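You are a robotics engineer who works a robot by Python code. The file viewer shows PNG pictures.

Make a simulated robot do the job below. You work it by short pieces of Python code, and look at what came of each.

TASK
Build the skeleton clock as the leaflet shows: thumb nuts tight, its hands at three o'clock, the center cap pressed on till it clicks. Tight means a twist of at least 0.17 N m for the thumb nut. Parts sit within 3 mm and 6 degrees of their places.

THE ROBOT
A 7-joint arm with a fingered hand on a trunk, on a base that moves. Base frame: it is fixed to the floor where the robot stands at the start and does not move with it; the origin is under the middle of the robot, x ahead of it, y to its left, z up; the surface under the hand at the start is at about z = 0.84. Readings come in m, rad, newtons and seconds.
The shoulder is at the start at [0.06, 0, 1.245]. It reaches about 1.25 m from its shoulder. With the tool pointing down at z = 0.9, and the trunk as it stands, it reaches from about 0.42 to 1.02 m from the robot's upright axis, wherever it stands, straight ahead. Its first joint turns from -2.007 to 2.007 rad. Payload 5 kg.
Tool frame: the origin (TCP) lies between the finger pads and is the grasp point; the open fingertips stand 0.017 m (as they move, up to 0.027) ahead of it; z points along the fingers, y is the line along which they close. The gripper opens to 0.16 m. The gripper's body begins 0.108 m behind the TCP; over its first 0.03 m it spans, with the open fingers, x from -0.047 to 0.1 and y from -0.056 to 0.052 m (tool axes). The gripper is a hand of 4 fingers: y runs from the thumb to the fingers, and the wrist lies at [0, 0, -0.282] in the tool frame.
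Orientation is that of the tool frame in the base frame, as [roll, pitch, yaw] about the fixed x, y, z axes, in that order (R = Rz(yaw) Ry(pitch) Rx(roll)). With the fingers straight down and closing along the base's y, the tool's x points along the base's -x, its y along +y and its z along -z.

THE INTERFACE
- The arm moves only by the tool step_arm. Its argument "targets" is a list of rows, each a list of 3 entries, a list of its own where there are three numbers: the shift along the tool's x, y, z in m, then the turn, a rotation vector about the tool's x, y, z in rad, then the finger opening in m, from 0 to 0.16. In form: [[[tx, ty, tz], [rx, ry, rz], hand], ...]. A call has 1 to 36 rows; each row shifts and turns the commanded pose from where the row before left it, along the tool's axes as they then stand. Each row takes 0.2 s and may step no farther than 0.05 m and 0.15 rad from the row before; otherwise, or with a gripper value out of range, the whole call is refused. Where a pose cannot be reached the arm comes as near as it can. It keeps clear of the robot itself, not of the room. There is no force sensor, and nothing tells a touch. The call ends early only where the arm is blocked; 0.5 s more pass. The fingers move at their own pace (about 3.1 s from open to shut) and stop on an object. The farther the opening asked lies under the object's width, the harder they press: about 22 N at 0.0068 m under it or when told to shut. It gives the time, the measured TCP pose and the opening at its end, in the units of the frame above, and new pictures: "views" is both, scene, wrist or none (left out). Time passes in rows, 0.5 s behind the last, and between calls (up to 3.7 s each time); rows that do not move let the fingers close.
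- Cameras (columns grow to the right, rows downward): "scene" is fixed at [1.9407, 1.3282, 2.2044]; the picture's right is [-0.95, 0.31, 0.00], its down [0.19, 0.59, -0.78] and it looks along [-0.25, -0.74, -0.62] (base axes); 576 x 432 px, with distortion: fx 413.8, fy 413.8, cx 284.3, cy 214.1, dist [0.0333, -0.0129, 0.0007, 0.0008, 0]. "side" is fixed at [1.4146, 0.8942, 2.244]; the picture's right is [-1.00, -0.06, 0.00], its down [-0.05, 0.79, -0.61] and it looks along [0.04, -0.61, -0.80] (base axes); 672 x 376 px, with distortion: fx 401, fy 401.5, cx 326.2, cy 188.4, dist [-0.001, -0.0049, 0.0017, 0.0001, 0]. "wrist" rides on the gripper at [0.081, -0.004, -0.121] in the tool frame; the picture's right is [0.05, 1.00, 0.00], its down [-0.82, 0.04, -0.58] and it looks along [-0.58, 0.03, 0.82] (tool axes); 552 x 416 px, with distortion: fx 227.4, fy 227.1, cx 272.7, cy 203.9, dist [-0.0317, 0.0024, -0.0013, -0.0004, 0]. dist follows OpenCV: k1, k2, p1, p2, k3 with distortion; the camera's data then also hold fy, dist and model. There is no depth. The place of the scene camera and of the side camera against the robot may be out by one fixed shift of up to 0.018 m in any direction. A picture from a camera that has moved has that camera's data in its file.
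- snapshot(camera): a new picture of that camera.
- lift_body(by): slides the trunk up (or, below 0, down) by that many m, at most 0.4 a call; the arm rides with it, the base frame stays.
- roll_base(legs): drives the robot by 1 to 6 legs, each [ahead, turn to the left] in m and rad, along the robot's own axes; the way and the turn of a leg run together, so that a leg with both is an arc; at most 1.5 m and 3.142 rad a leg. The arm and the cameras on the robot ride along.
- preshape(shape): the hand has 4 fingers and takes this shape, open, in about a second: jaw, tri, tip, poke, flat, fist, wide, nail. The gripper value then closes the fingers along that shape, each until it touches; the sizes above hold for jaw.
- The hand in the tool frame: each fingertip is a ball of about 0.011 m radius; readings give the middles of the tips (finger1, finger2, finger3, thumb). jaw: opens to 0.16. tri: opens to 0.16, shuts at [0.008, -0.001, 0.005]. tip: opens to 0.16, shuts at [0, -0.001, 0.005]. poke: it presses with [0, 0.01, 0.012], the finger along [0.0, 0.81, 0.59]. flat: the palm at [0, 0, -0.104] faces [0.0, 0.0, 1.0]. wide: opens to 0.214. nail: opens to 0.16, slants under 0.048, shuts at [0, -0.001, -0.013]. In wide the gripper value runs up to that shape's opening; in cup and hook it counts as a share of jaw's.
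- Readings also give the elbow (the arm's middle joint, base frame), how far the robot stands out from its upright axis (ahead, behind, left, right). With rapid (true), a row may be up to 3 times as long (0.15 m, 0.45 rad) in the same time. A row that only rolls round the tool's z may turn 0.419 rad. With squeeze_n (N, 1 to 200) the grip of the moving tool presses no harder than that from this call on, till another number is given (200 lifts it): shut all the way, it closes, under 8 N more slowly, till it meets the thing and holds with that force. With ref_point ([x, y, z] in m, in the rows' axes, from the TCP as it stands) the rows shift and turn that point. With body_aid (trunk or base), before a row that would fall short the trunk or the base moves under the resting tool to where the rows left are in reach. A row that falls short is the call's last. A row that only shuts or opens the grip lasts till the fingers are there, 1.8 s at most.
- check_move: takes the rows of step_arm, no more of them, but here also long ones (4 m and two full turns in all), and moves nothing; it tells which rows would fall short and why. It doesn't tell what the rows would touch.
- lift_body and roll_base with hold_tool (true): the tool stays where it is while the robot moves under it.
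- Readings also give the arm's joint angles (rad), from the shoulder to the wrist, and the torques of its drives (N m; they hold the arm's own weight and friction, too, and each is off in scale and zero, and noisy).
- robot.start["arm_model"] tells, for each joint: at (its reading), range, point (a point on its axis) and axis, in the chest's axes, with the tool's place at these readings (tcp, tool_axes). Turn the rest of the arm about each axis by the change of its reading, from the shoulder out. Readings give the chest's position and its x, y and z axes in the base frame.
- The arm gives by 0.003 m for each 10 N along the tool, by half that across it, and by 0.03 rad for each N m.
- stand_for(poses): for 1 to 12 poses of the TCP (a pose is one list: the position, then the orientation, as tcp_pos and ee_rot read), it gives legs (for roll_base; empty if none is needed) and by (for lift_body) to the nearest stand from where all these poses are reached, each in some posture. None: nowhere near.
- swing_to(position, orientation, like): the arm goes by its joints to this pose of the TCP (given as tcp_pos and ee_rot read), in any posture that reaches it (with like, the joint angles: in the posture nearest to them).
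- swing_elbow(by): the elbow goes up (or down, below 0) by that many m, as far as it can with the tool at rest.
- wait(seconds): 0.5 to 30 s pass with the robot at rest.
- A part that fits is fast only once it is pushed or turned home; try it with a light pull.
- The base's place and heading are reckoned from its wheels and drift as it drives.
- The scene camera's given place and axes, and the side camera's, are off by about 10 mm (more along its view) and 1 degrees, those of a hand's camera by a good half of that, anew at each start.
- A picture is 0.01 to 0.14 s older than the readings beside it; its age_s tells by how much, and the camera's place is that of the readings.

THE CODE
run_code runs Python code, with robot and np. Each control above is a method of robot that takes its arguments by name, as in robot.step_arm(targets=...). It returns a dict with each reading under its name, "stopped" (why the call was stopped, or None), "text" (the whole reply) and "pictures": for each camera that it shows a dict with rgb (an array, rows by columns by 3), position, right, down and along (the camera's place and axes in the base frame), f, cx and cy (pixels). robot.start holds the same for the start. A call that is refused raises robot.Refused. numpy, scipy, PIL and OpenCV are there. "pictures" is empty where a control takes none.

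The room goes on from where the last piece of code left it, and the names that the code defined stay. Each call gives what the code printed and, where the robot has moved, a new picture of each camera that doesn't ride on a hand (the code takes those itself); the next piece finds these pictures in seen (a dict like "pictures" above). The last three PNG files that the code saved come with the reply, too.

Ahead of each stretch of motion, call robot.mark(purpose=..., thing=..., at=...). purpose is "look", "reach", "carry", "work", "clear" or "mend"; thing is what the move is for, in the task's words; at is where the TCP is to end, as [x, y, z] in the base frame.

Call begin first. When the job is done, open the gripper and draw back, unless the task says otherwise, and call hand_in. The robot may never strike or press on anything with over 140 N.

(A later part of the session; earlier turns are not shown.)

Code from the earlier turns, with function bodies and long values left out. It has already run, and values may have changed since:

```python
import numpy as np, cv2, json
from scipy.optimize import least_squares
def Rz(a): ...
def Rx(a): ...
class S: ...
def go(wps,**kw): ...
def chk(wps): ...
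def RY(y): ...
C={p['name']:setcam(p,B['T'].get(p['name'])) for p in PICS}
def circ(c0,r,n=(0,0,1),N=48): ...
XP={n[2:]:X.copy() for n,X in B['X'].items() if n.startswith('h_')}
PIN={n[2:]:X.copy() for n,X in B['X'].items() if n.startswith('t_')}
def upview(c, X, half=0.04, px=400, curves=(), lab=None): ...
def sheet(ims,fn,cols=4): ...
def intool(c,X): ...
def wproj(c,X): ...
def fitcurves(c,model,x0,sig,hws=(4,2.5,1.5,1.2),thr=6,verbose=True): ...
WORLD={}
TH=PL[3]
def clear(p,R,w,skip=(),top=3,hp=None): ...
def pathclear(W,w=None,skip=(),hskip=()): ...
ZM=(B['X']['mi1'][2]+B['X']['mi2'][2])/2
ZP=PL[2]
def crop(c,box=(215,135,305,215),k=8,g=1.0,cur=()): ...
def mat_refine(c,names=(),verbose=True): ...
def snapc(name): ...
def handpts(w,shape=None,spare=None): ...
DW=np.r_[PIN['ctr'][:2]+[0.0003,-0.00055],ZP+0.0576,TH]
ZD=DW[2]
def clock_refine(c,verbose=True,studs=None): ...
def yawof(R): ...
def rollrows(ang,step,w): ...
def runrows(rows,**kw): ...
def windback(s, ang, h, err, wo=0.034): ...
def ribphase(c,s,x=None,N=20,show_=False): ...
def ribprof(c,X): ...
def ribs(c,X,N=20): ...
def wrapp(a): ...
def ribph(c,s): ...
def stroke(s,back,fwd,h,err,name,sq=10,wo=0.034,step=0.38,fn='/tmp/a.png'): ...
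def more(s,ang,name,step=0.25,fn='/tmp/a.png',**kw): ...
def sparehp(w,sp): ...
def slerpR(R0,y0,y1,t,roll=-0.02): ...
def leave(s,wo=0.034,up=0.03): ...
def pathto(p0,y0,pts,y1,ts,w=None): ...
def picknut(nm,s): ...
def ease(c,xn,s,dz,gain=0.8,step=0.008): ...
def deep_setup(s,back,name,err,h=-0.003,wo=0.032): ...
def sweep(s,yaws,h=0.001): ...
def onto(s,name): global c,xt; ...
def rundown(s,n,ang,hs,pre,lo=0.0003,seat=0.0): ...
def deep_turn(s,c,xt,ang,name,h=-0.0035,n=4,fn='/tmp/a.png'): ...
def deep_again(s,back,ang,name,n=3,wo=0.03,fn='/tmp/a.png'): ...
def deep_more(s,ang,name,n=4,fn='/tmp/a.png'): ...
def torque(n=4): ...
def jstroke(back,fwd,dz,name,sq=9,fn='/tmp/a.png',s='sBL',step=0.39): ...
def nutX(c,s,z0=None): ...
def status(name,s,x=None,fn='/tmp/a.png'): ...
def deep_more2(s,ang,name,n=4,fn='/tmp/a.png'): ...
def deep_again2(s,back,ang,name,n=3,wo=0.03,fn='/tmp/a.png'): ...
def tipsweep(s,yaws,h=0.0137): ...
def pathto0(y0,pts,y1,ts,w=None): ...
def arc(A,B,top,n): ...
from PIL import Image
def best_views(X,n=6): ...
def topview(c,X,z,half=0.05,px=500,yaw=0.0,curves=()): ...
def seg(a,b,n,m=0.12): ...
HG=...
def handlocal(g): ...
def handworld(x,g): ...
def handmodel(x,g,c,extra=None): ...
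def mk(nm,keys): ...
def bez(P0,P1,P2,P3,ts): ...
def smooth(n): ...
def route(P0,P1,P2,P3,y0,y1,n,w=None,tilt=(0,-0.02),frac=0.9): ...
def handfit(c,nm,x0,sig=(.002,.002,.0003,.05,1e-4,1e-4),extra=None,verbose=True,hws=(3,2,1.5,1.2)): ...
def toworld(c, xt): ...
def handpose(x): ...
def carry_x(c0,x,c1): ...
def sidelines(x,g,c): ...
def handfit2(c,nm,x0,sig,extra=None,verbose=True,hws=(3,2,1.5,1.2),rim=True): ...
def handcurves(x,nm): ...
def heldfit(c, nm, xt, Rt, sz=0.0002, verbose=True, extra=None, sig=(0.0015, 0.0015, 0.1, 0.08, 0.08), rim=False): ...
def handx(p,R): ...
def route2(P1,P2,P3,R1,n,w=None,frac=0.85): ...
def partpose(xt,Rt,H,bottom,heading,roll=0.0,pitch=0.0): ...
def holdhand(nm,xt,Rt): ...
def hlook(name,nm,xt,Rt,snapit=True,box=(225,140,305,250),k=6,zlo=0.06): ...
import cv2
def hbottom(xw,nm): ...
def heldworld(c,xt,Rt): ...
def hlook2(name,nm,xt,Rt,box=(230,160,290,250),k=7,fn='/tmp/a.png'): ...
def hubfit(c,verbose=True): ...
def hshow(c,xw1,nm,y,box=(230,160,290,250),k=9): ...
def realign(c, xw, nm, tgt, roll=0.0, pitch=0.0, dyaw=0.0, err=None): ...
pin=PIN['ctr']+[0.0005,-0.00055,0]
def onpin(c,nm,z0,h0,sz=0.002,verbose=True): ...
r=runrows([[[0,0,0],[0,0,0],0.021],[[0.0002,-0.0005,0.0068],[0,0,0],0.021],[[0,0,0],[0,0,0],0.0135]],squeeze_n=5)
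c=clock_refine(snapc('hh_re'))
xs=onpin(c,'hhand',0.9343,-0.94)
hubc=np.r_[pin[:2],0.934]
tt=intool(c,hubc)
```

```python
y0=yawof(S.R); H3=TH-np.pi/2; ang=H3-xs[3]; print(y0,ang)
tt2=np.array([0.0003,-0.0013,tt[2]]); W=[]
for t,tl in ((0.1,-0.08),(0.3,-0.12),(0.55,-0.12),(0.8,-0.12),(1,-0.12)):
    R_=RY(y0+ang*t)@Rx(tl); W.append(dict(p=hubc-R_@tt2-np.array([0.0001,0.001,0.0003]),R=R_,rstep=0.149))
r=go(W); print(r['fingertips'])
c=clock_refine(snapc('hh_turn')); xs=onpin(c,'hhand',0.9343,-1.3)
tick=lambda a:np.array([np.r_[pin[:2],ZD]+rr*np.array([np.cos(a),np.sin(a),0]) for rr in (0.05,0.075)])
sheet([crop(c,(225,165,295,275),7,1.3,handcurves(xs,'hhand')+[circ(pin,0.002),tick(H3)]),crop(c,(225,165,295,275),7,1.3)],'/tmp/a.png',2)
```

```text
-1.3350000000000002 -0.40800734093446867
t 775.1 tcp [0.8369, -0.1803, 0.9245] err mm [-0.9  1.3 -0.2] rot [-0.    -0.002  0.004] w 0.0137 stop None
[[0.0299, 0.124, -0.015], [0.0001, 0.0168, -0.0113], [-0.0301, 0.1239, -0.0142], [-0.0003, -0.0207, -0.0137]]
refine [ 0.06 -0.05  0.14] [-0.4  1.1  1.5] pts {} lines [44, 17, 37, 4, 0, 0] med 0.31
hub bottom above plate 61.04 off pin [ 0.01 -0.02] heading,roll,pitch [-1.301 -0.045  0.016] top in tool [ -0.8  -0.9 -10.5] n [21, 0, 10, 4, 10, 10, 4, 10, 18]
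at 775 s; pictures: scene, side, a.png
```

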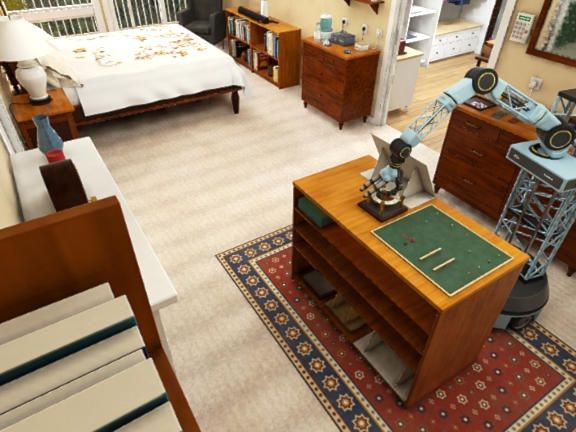

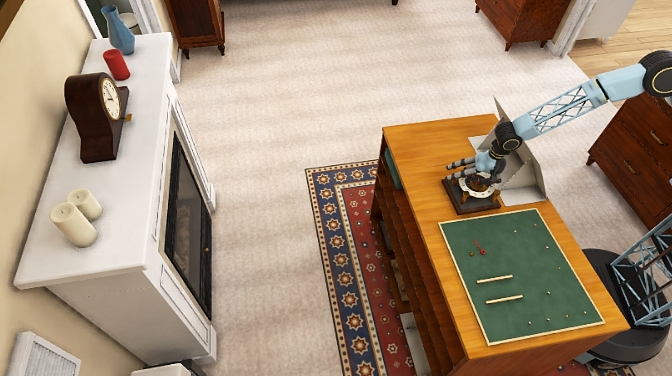

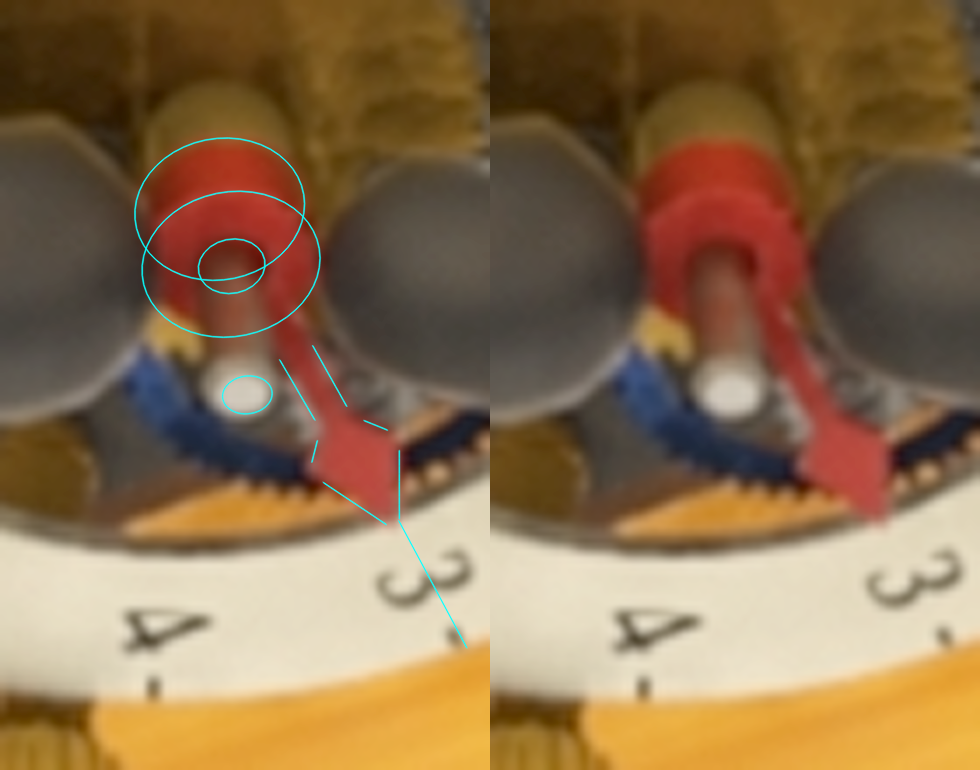

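```python
robot.mark(purpose='clear',thing='hour hand',at=[float(S.p[0]),float(S.p[1]),0.975])
p0=S.p.copy(); R0=Rz(-0.015)@S.R
r=go([dict(R=R0),dict(w=0.027),dict(p=p0+[0,0,0.012]),dict(p=p0+[0,0,0.03]),dict(p=p0+[0,0.003,0.05])]); print(r['fingertips'])
c=clock_refine(snapc('hh_up')); xs=onpin(c,'hhand',0.9343,-1.31)
sheet([crop(c,(230,125,310,225),7,1.3,handcurves(xs,'hhand')+[circ(pin,0.002),tick(H3)]),crop(c,(230,125,310,225),7,1.3)],'/tmp/a.png',2)
u3=np.array([np.cos(H3),np.sin(H3)])
WORLD['hh_on']=[(pin[0],pin[1],0.008,ZP+0.060,ZP+0.069)]+[(*(pin[:2]+u3*l),0.005,ZP+0.060,ZP+0.0625) for l in np.linspace(0.012,0.043,6)]
```

```text
t 777.2 tcp [0.8395, -0.1769, 0.9736] err mm [ 1.7  1.7 -1.1] rot [0.    0.    0.002] w 0.0274 stop None
[[0.0299, 0.1246, -0.0151], [0.0007, 0.0242, -0.0124], [-0.0301, 0.1239, -0.0142], [0.0004, -0.026, -0.0141]]
refine [-0.45 -0.77 -0.05] [-0.9  0.5  1. ] pts {} lines [40, 18, 40, 7, 0, 0] med 0.34
hub bottom above plate 59.98 off pin [ 0.   -0.01] heading,roll,pitch [-1.332 -0.047 -0.016] top in tool [-3.3 -7.7 39.3] n [24, 0, 10, 4, 10, 10, 4, 10, 19]
at 777 s; pictures: scene, side, a.png
```

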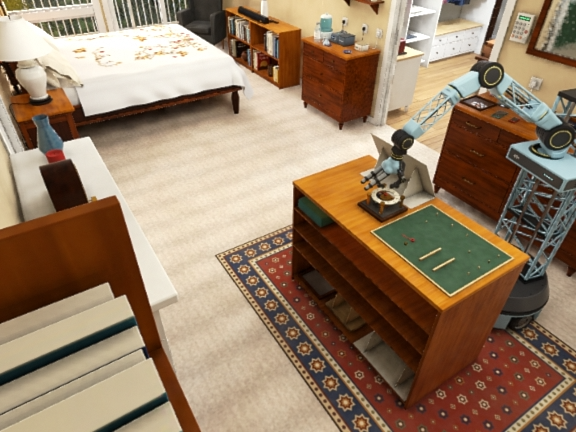

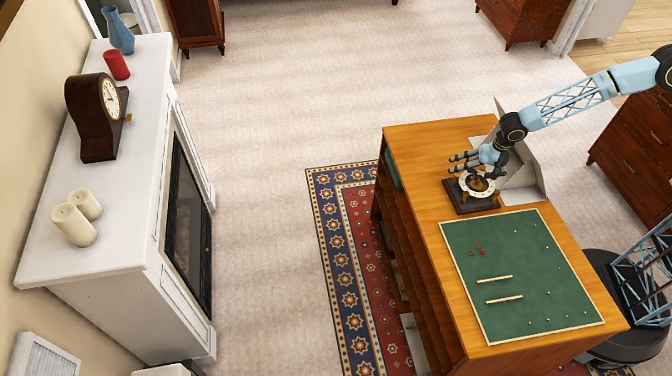

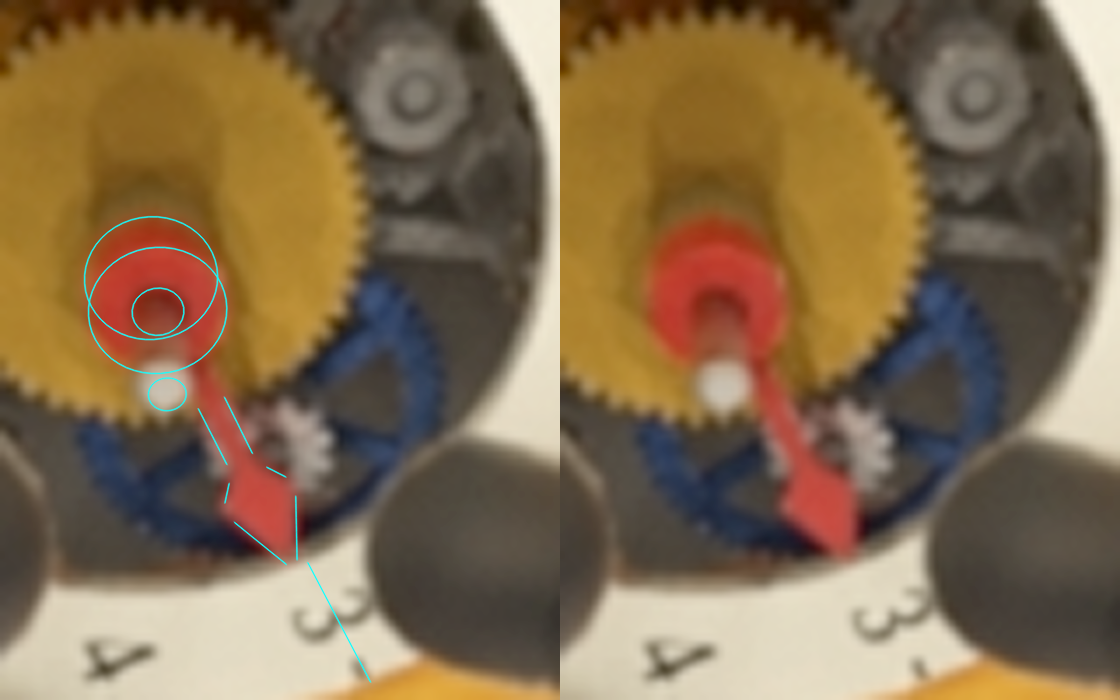

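```python
ks=['hh_in8','hh_seat','hh_re','hh_turn','hh_up','n4_b','n3_t17','n3_b2','n4_d2','n1_on','n3_t13','n3_t10','dial_rel1']
def tipfit(c,X,r=0.0021):
    m=lambda y:[(circ([X[0]+y[0],X[1]+y[1],X[2]],y[2],N=24),(0.3,0.5,1),None)]
    y=fitcurves(c,m,[0,0,r],[.001,.001,.0006],hws=(2.5,1.5,1.2),verbose=False,thr=3); return X+np.r_[y[:2],0],y[2]
ims=[];obs=[]
for k in ks:
    X,r_=tipfit(C[k],PIN['ctr']+[0.0002,0,0]); ims.append(upview(C[k],PIN['ctr'],0.007,250,[circ(X,r_)])); uv=wproj(C[k],X)[0]; obs.append((C[k],X))
    d=X-C[k]['position']; print(k,np.round((X-PIN['ctr'])[:2]*1e3,2),round(r_*1e3,2),'dxy/dz',np.round(d[:2]/d[2],2))
sheet(ims,'/tmp/a.png',5)
A_=[];b_=[]
for cc,X in obs:
    d=X-cc['position']; s=d[:2]/d[2]; A_+=[[1,0,-s[0]],[0,1,-s[1]]]; b_+=list((X-PIN['ctr'])[:2])
r_=least_squares(lambda z:(np.array(A_)@z-np.array(b_))/0.0002,[0,0,0],loss='cauchy',x_scale=1e-3); print(np.round(r_.x*1e3,2),np.round(r_.fun*0.2,2))
```

```text
hh_in8 [ 0.24 -0.39] 2.12 dxy/dz [-0.2   0.82]
hh_seat [ 0.03 -0.09] 2.06 dxy/dz [-0.16  0.76]
hh_re [-0.03 -0.53] 2.18 dxy/dz [-0.17  0.82]
hh_turn [ 0.02 -0.48] 2.24 dxy/dz [0.05 0.86]
hh_up [0.54 0.62] 2.7 dxy/dz [0.05 0.58]
n4_b [0.41 0.29] 2.45 dxy/dz [-0.09 -0.02]
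n3_t17 [ 0.22 -0.28] 1.98 dxy/dz [-0.08  0.15]
n3_b2 [ 0.12 -0.05] 2.99 dxy/dz [ 0.11 -0.01]
n4_d2 [0.16 0.1 ] 2.45 dxy/dz [ 0.22 -0.22]
n1_on [0.25 0.05] 3.0 dxy/dz [0.1  0.14]
n3_t13 [-0.12  0.18] 2.06 dxy/dz [-0.19  1.01]
n3_t10 [-0.29 -0.09] 2.22 dxy/dz [-0.06  1.24]
dial_rel1 [-0.32 -0.24] 2.91 dxy/dz [-0.78 -0.14]
[ 0.11 -0.08  0.01] [-0.13  0.3   0.08  0.01  0.14  0.44  0.09  0.4  -0.43 -0.7  -0.3  -0.36 -0.11  0.2  -0.01 -0.03 -0.05 -0.17 -0.14 -0.13  0.23 -0.27  0.4   0.    0.44  0.16]
at 777 s; pictures: a.png
```

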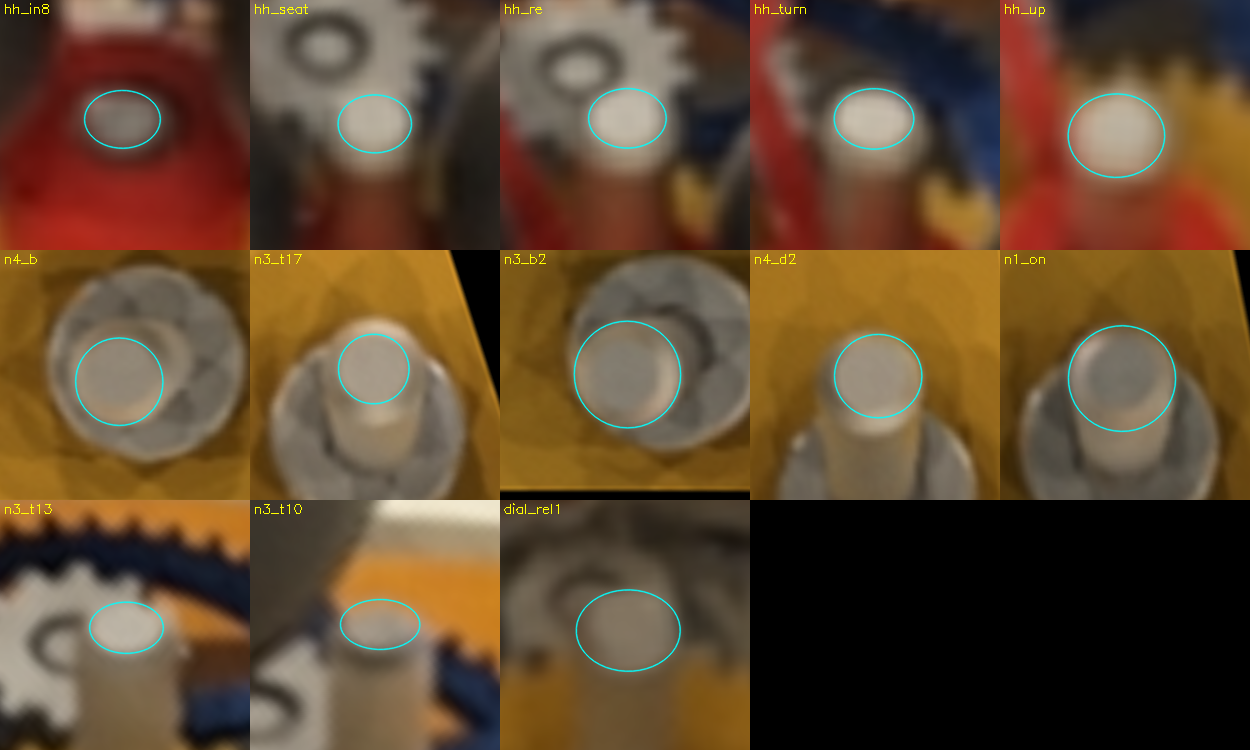

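```python
pin=PIN['ctr']+[0.0001,-0.0002,0]
YM=-1.201-np.pi/2; RM=RY(YM)@Rx(-0.07)
B=np.r_[XP['mhand'][:2],ZM+0.022]
for z in (0.022,0.0043):
    for w_ in (0.027,0.008):
        print(z,w_,[clear(np.r_[B[:2],ZM+z],RM,0,skip=['mhand'],top=2,hp=handpts(w_,spare=sp)) for sp in (0.1,0.124)])
for yw in (-1.5,-1.42,-1.32,-1.22,-1.14):
    print(yw,[clear(np.r_[pin[:2],0.939],RY(yw)@Rx(-0.07),0,skip=['pin_ctr','hourw','dial','hh_on'],top=1,hp=handpts(0.008,spare=sp)) for sp in (0.1,)])
y0=yawof(S.R); p1=B-RM@[0,-0.0025,0]-np.array([0.0,0.0015,-0.0005])
W=route2(S.p+[0,0.08,0.05],p1+[0,-0.02,0.13],p1,RM,13,w=0.027)
print(pathclear(W)); chk(W)
```

```text
0.022 0.027 [[(16.4, 'mptr', 'fnail'), (39.4, 'cap', 'f20')], [(16.4, 'mptr', 'fnail'), (39.4, 'cap', 'f20')]]
0.022 0.008 [[(15.7, 'mptr', 'fnail'), (36.8, 'cap', 'f20')], [(15.7, 'mptr', 'fnail'), (36.8, 'cap', 'f20')]]
0.0043 0.027 [[(-1.3, 'mptr', 'fnail'), (33.1, 'cap', 'f20')], [(-1.3, 'mptr', 'fnail'), (33.1, 'cap', 'f20')]]
0.0043 0.008 [[(-2.0, 'mptr', 'fnail'), (30.5, 'cap', 'f20')], [(-2.0, 'mptr', 'fnail'), (30.5, 'cap', 'f20')]]
-1.5 [[(1.4, 'snut_sTR', 'f30')]]
-1.42 [[(5.5, 'snut_sTR', 'f30')]]
-1.32 [[(12.4, 'snut_sTR', 'f30')]]
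-1.22 [[(6.0, 'snut_sTL', 'f10')]]
-1.14 [[(1.7, 'snut_sTL', 'f10')]]
[ 0.838 -0.167  0.981] (27.1, 'pin_ctr', 'tnail') 
[ 0.838 -0.149  0.988] (39.5, 'pin_ctr', 'fnail') 
[ 0.838 -0.126  0.995] (52.9, 'pin_ctr', 'f20') 
[ 0.838 -0.097  0.998] (66.7, 'snut_sTL', 'f20') 
[ 0.839 -0.065  0.999] (69.2, 'snut_sTL', 'f20') 
[ 0.84  -0.03   0.995] (74.1, 'snut_sTL', 'f30') 
[0.84  0.004 0.986] (63.0, 'snut_sTL', 'f30') 
[0.841 0.035 0.972] (51.7, 'snut_sTL', 'f30') 
[0.841 0.061 0.954] (48.1, 'snut_sTL', 'f30') 
[0.842 0.081 0.933] (49.5, 'snut_sTL', 'f30') 
[0.842 0.095 0.911] (51.1, 'mhand', 'tnail') 
[0.842 0.103 0.889] (30.4, 'mhand', 'tnail') 
[0.842 0.107 0.872] (14.6, 'mhand', 'tnail') 
14.6
every row is in reach
fingertips at the last pose, as now bent (base frame): [[0.915, 0.004, 0.895], [0.85, 0.087, 0.885], [0.859, -0.017, 0.895], [0.832, 0.133, 0.884]]
at 777 s; pictures: scene, side
```

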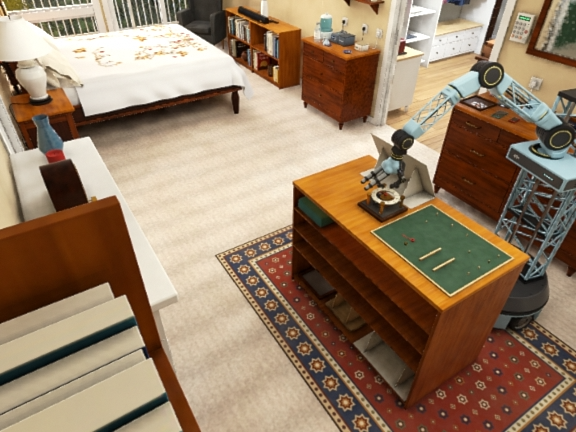

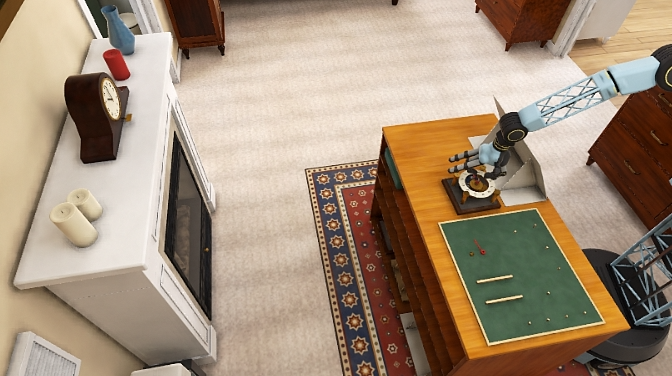

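```python
robot.mark(purpose='reach',thing='minute hand',at=[float(XP['mhand'][0]),float(XP['mhand'][1]),float(ZM+0.0043)])
r=go(W); print(r['fingertips'])
c=mat_refine(snapc('mh_pre'))
xm=handfit(c,'mhand',np.r_[XP['mhand'],-1.2,0,0]); print('in tool',np.round(intool(c,xm[:3])*1e3,1),'tcp above mat',(c['T'][0][2]-ZM)*1e3)
b=(225,130,385,230); sheet([crop(c,b,7,1.2,handcurves(xm,'mhand')),crop(c,b,7,1.2)],'/tmp/a.png',1)
Image.fromarray(cv2.resize(c['rgb'],None,fx=2,fy=2,interpolation=cv2.INTER_CUBIC)).save('/tmp/b.png')
```

```text
t 780.3 tcp [0.8413, 0.1099, 0.8704] err mm [-0.6  2.5 -1.5] rot [-0.003 -0.003  0.005] w 0.0274 stop None
[[0.0299, 0.1246, -0.0151], [0.0007, 0.0242, -0.0124], [-0.0301, 0.1239, -0.0142], [0.0004, -0.026, -0.0141]]
refine [-0.55 -0.56  0.32] [-0.3 -0.  -0.3] pts {} lines [0, 6, 6, 0] med 0.08
fit [ 0.841   0.1118  0.8581 -1.1844 -0.      0.    ] sd [0.0002 0.0001 0.0003 0.0016 0.0001 0.0001] n [25, 41, 10, 4, 8, 10, 4, 8] med px 0.14
in tool [-0.1 -2.8 12.8] tcp above mat 21.958724666546246
at 780 s; pictures: scene, side, a.png, b.png
```

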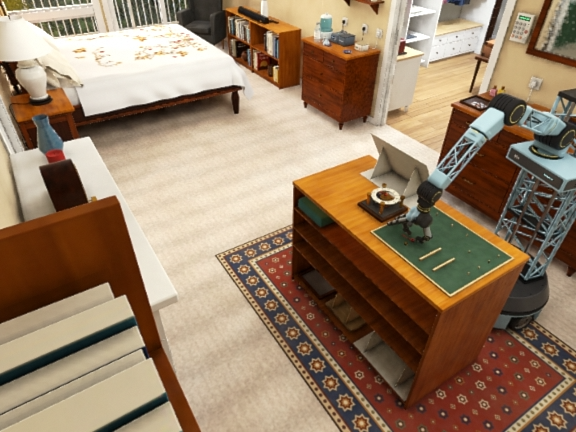

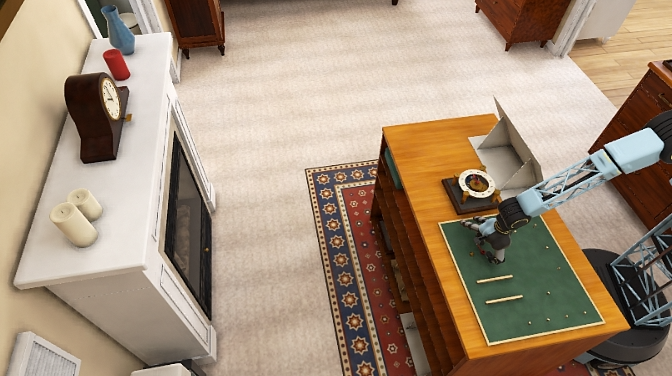

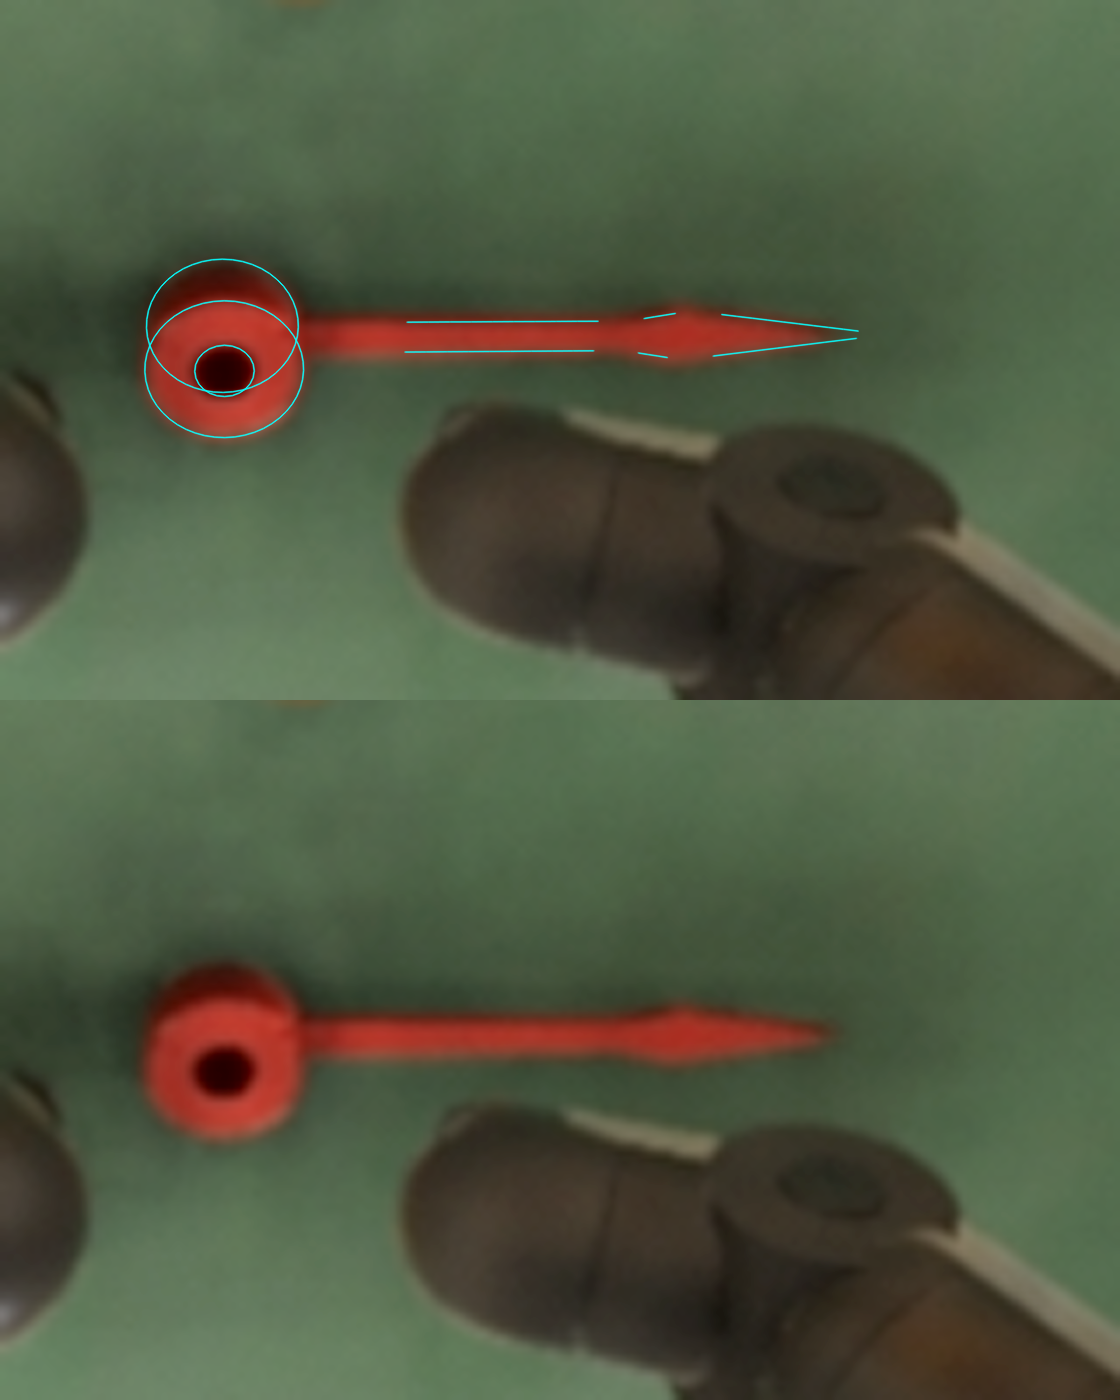

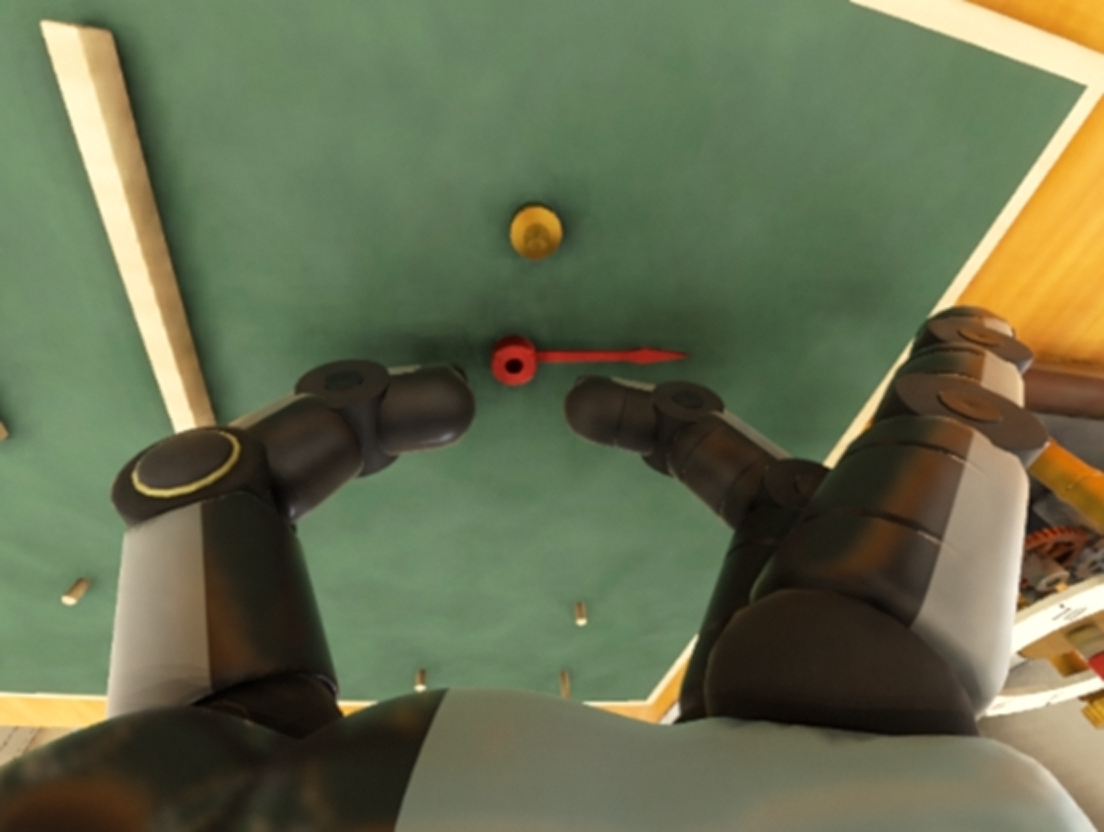

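```python
keys2=['t','ws','x1','x2','wd','L']
ym2=fitcurves([c,C['n3_r2'],C['n3_down2']],mk('mhand',keys2),np.r_[xm[:4],[0.0023,0.002,0.043,0.049,0.0033,0.069]],[.0005,.0005,.0002,.02]+[.0005,.0005,.002,.002,.001,.001],hws=(2,1.5,1.2))
HG['mhand'].update(dict(zip(keys2,ym2[4:]))); HG['mhand']['L']=min(HG['mhand']['L'],0.0705); print(HG['mhand'])
xm=handfit(c,'mhand',np.r_[XP['mhand'],-1.19,0,0])
R1=RY(xm[3]-np.pi/2)@Rx(-0.07); tgt=xm[:3]-R1@[0,-0.0024,-0.0048]
p1=S.p+(tgt-c['T'][0]); print(tgt[2]-ZM,c['T'][0]-S.p)
p1=p1+0.5*((c['T'][0]-S.p)-np.array([-0.0003,0.0018,-0.0005]))
r=go([dict(p=p1+[0,0,0.006],R=R1),dict(p=p1)]); print(r['fingertips'])
c=mat_refine(snapc('mh_down')); xm=handfit(c,'mhand',xm); print('in tool',np.round(intool(c,xm[:3])*1e3,1),'tcp above mat',(c['T'][0][2]-ZM)*1e3)
b=(225,160,395,240); sheet([crop(c,b,7,1.2,handcurves(xm,'mhand')),crop(c,b,7,1.2)],'/tmp/a.png',1)
```

```text
fit [ 0.8413  0.1117  0.8583 -1.195   0.0019  0.0021  0.043   0.0483  0.0031  0.0795] sd [0.     0.     0.     0.0015 0.0001 0.0001 0.001  0.0009 0.0001 0.0044] n [25, 40, 10, 4, 6, 10, 4, 6, 25, 41, 10, 4, 7, 10, 4, 7, 25, 40, 10, 4, 5, 10, 4, 4] med px 0.15
{'H': 0.009, 'r': 0.008, 'rb': 0.003, 't': np.float64(0.0018869305943105307), 'ws': np.float64(0.002124647591037089), 'x1': np.float64(0.042997392447449795), 'x2': np.float64(0.04826939547644107), 'wd': np.float64(0.003064679184727765), 'L': 0.0705}
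fit [ 0.841   0.1118  0.8582 -1.1891 -0.     -0.    ] sd [0.0002 0.0001 0.0003 0.0016 0.0001 0.0001] n [25, 40, 10, 4, 9, 10, 4, 9] med px 0.11
0.004402025761020889 [-0.0002  0.0028 -0.0007]
t 781.3 tcp [0.8417, 0.1098, 0.8538] err mm [-0.6  2.8 -0.4] rot [0.    0.006 0.004] w 0.0274 stop None
[[0.0299, 0.1246, -0.0151], [0.0007, 0.0242, -0.0124], [-0.0301, 0.1239, -0.0142], [0.0004, -0.026, -0.0141]]
refine [-0.53 -0.62  0.45] [-0.3 -0.1 -0.4] pts {} lines [0, 5, 4, 0] med 0.19
fit [ 0.8411  0.1119  0.8583 -1.1779 -0.     -0.    ] sd [0.0002 0.0001 0.0003 0.0023 0.0001 0.0001] n [25, 40, 1, 2, 9, 0, 0, 2] med px 0.16
in tool [-0.3 -2.5 -4.3] tcp above mat 5.001079086116911
at 781 s; pictures: scene, side, a.png
```

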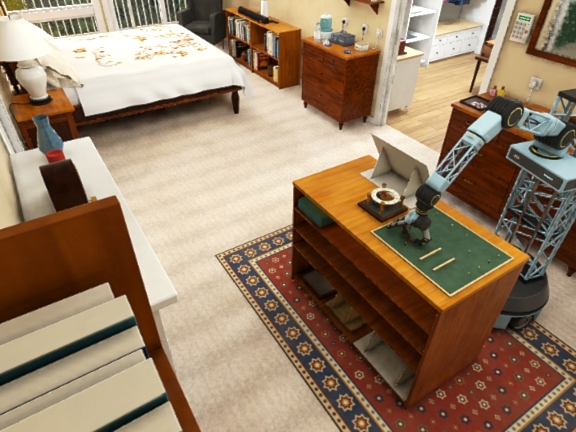

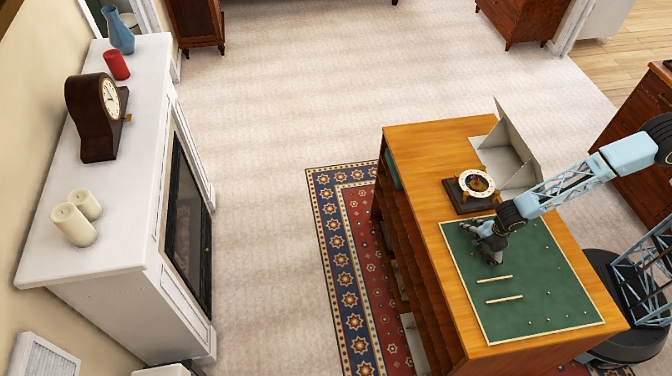

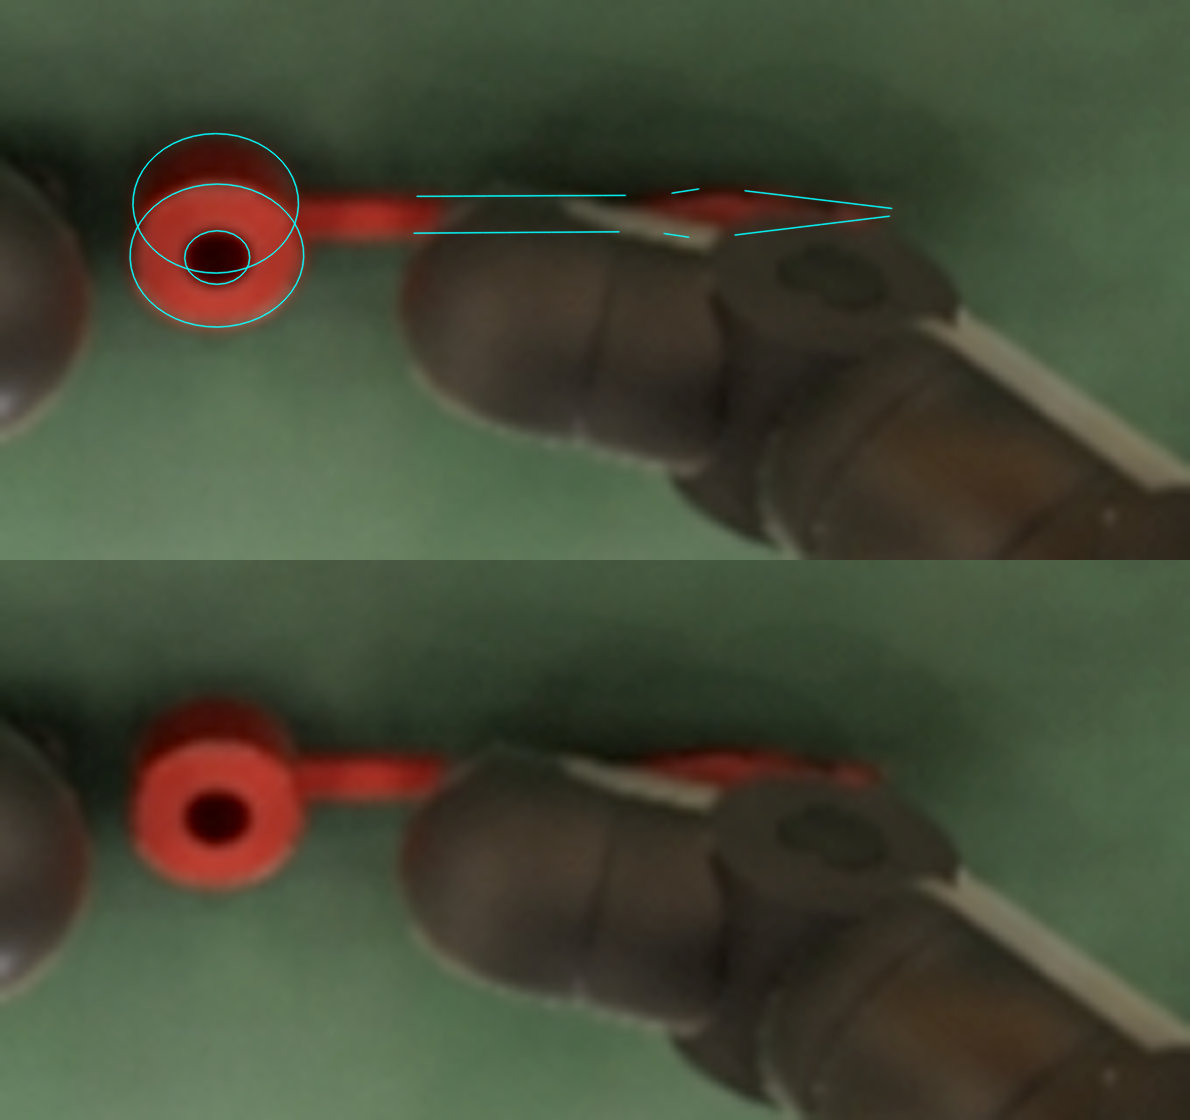

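```python
r=runrows([[[-0.0002,0,0.0006],[0,0,0],0.0],[[0,0,0],[0,0,0],0.0],[[0,0,0],[0,0,0],0.0],[[0,0,0],[0,0,0],0.0]],squeeze_n=5); print(r['fingertips'])
c=mat_refine(snapc('mh_grip'))
xg=handfit2(c,'mhand',xm,(.002,.002,.0001,.1,0.03,0.03),rim=False); print('in tool',np.round(intool(c,xg[:3])*1e3,1),'tcp above mat',(c['T'][0][2]-ZM)*1e3,c['width'],c['tips'])
sheet([crop(c,b,7,1.2,handcurves(xg,'mhand')),crop(c,b,7,1.2)],'/tmp/a.png',1)
```

```text
t 783.6 tcp [0.8414, 0.1096, 0.854] err mm [-0.7  2.7  0.4] rot [0.    0.006 0.004] w 0.008 stop None
[[0.03, 0.1034, 0.0005], [-0.0004, 0.0133, -0.0117], [-0.0298, 0.1009, 0.0004], [0.0002, -0.0193, -0.0137]]
refine [-0.51 -0.62  0.46] [-0.3 -0.1 -0.4] pts {} lines [0, 4, 6, 0] med 0.17
fit [ 0.8412  0.1109  0.8583 -1.1699 -0.0893 -0.035 ] sd [0.0001 0.0001 0.0001 0.0087 0.0177 0.0147] n [19, 0, 0, 2, 9, 0, 0, 6, 18] med px 0.11
in tool [-0.2 -1.7 -4.1] tcp above mat 5.195897999140886 0.008 [[ 0.03    0.1034  0.0005]
 [-0.0004  0.0133 -0.0117]
 [-0.0298  0.1009  0.0004]
 [ 0.0002 -0.0193 -0.0137]]
at 784 s; pictures: scene, side, a.png
```

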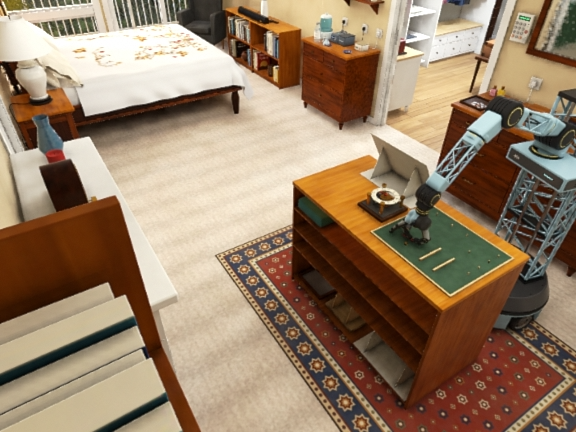

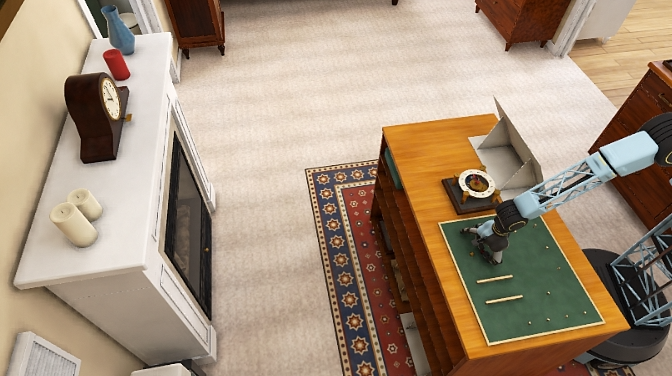

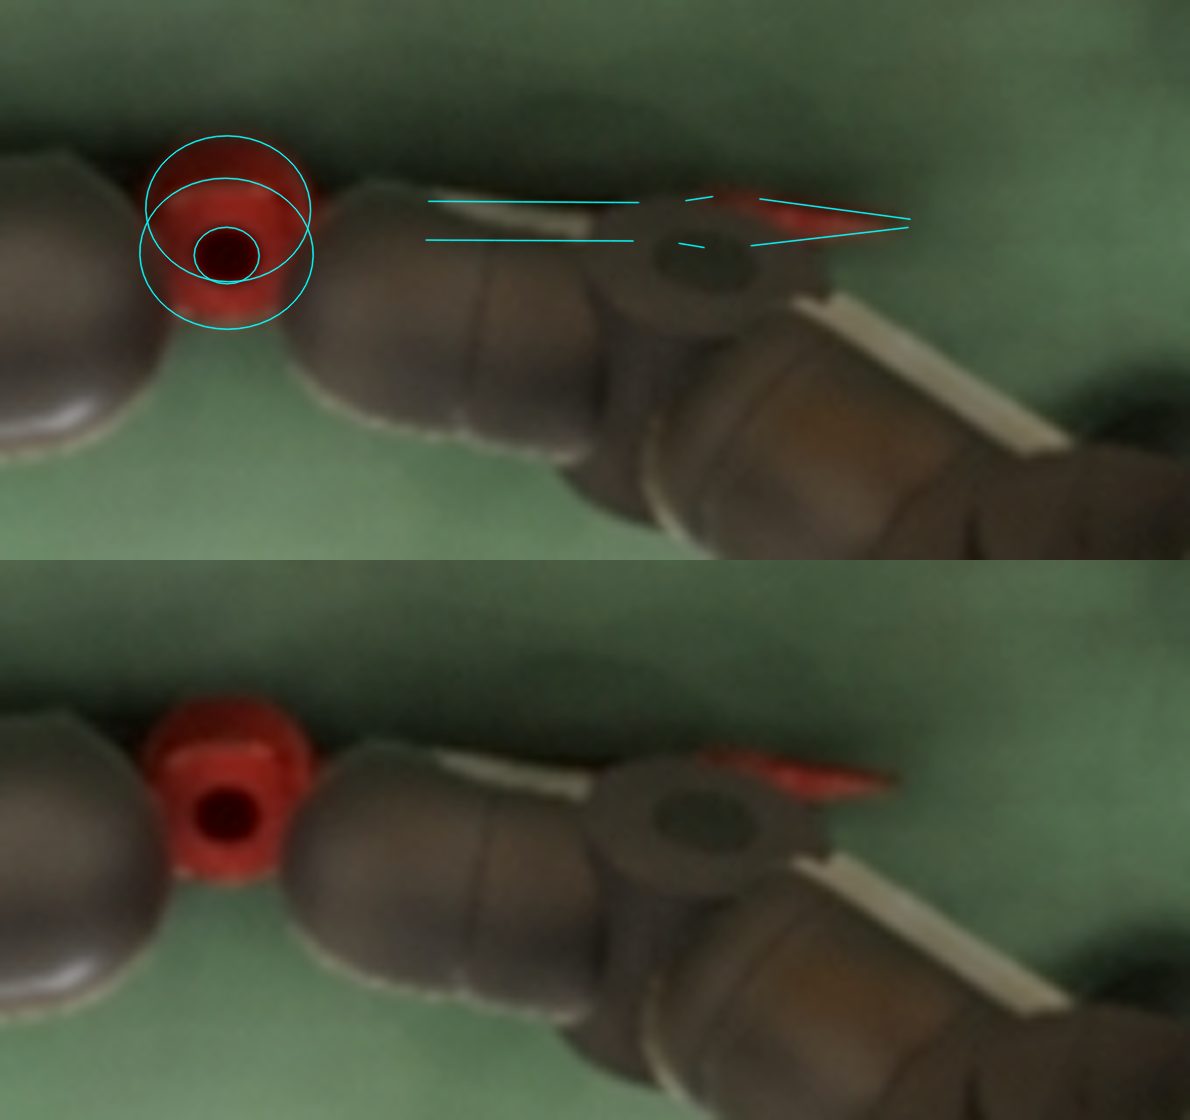

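```python
robot.mark(purpose='carry',thing='minute hand',at=[float(pin[0]),float(pin[1]),float(ZP+0.074)])
r=go([dict(p=S.p+[0,0,0.032],step=0.008)]); print(r['fingertips'])
for k in ('mhand','mptr'): WORLD.pop(k,None)
cg=C['mh_grip']; c1=mat_refine(snapc('mh_lift'))
xg0=handfit(cg,'mhand',np.r_[xg[:3],-1.18,0,0],sig=(.002,.002,.00005,.05,1e-4,1e-4))
xtg=intool(cg,xg0[:3]); Rtg=cg['T'][1].T@handpose(xg0)[1]; print(np.round(xtg*1e3,2))
xt,Rt,xw=heldfit(c1,'mhand',xtg,Rtg,sz=0.00005,sig=(.0015,.0015,0.1,0.08,0.08)); _=heldfit(cg,'mhand',xtg,Rtg,sz=0.00005,sig=(.0015,.0015,0.1,0.08,0.08))
cur=handcurves(heldworld(c1,xtg,Rtg),'mhand')
sheet([crop(cg,b,7,1.4,handcurves(xg0,'mhand')),crop(c1,b,7,1.2,cur),crop(c1,b,7,1.2)],'/tmp/a.png',1)
```

```text
t 785.0 tcp [0.8441, 0.1069, 0.8861] err mm [2.  0.  0.5] rot [0.    0.006 0.004] w 0.0076 stop None
[[0.0304, 0.1012, 0.0019], [-0.0004, 0.0133, -0.0117], [-0.0296, 0.1002, 0.0019], [0.0002, -0.0193, -0.0137]]
refine [-0.88  0.15 -0.53] [ 0.3  0.4 -0.2] pts {} lines [0, 7, 6, 0] med 0.09
fit [ 0.8412  0.1109  0.8583 -1.1995 -0.     -0.    ] sd [0.0001 0.0001 0.0001 0.0024 0.0001 0.0001] n [19, 12, 0, 1, 9, 0, 0, 6] med px 0.18
[-0.15 -1.66 -4.05]
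top in tool [-0.39 -1.88 -4.05] change [ 0.034 -0.054 -0.05 ] world heading,roll,pitch [-1.165 -0.055 -0.049] n [17, 0, 0, 4, 9, 0, 0, 7, 18]
top in tool [-0.19 -1.69 -4.05] change [ 0.031 -0.09  -0.036] world heading,roll,pitch [-1.169 -0.09  -0.036] n [19, 0, 0, 2, 9, 0, 0, 6, 18]
at 785 s; pictures: scene, side, a.png
```

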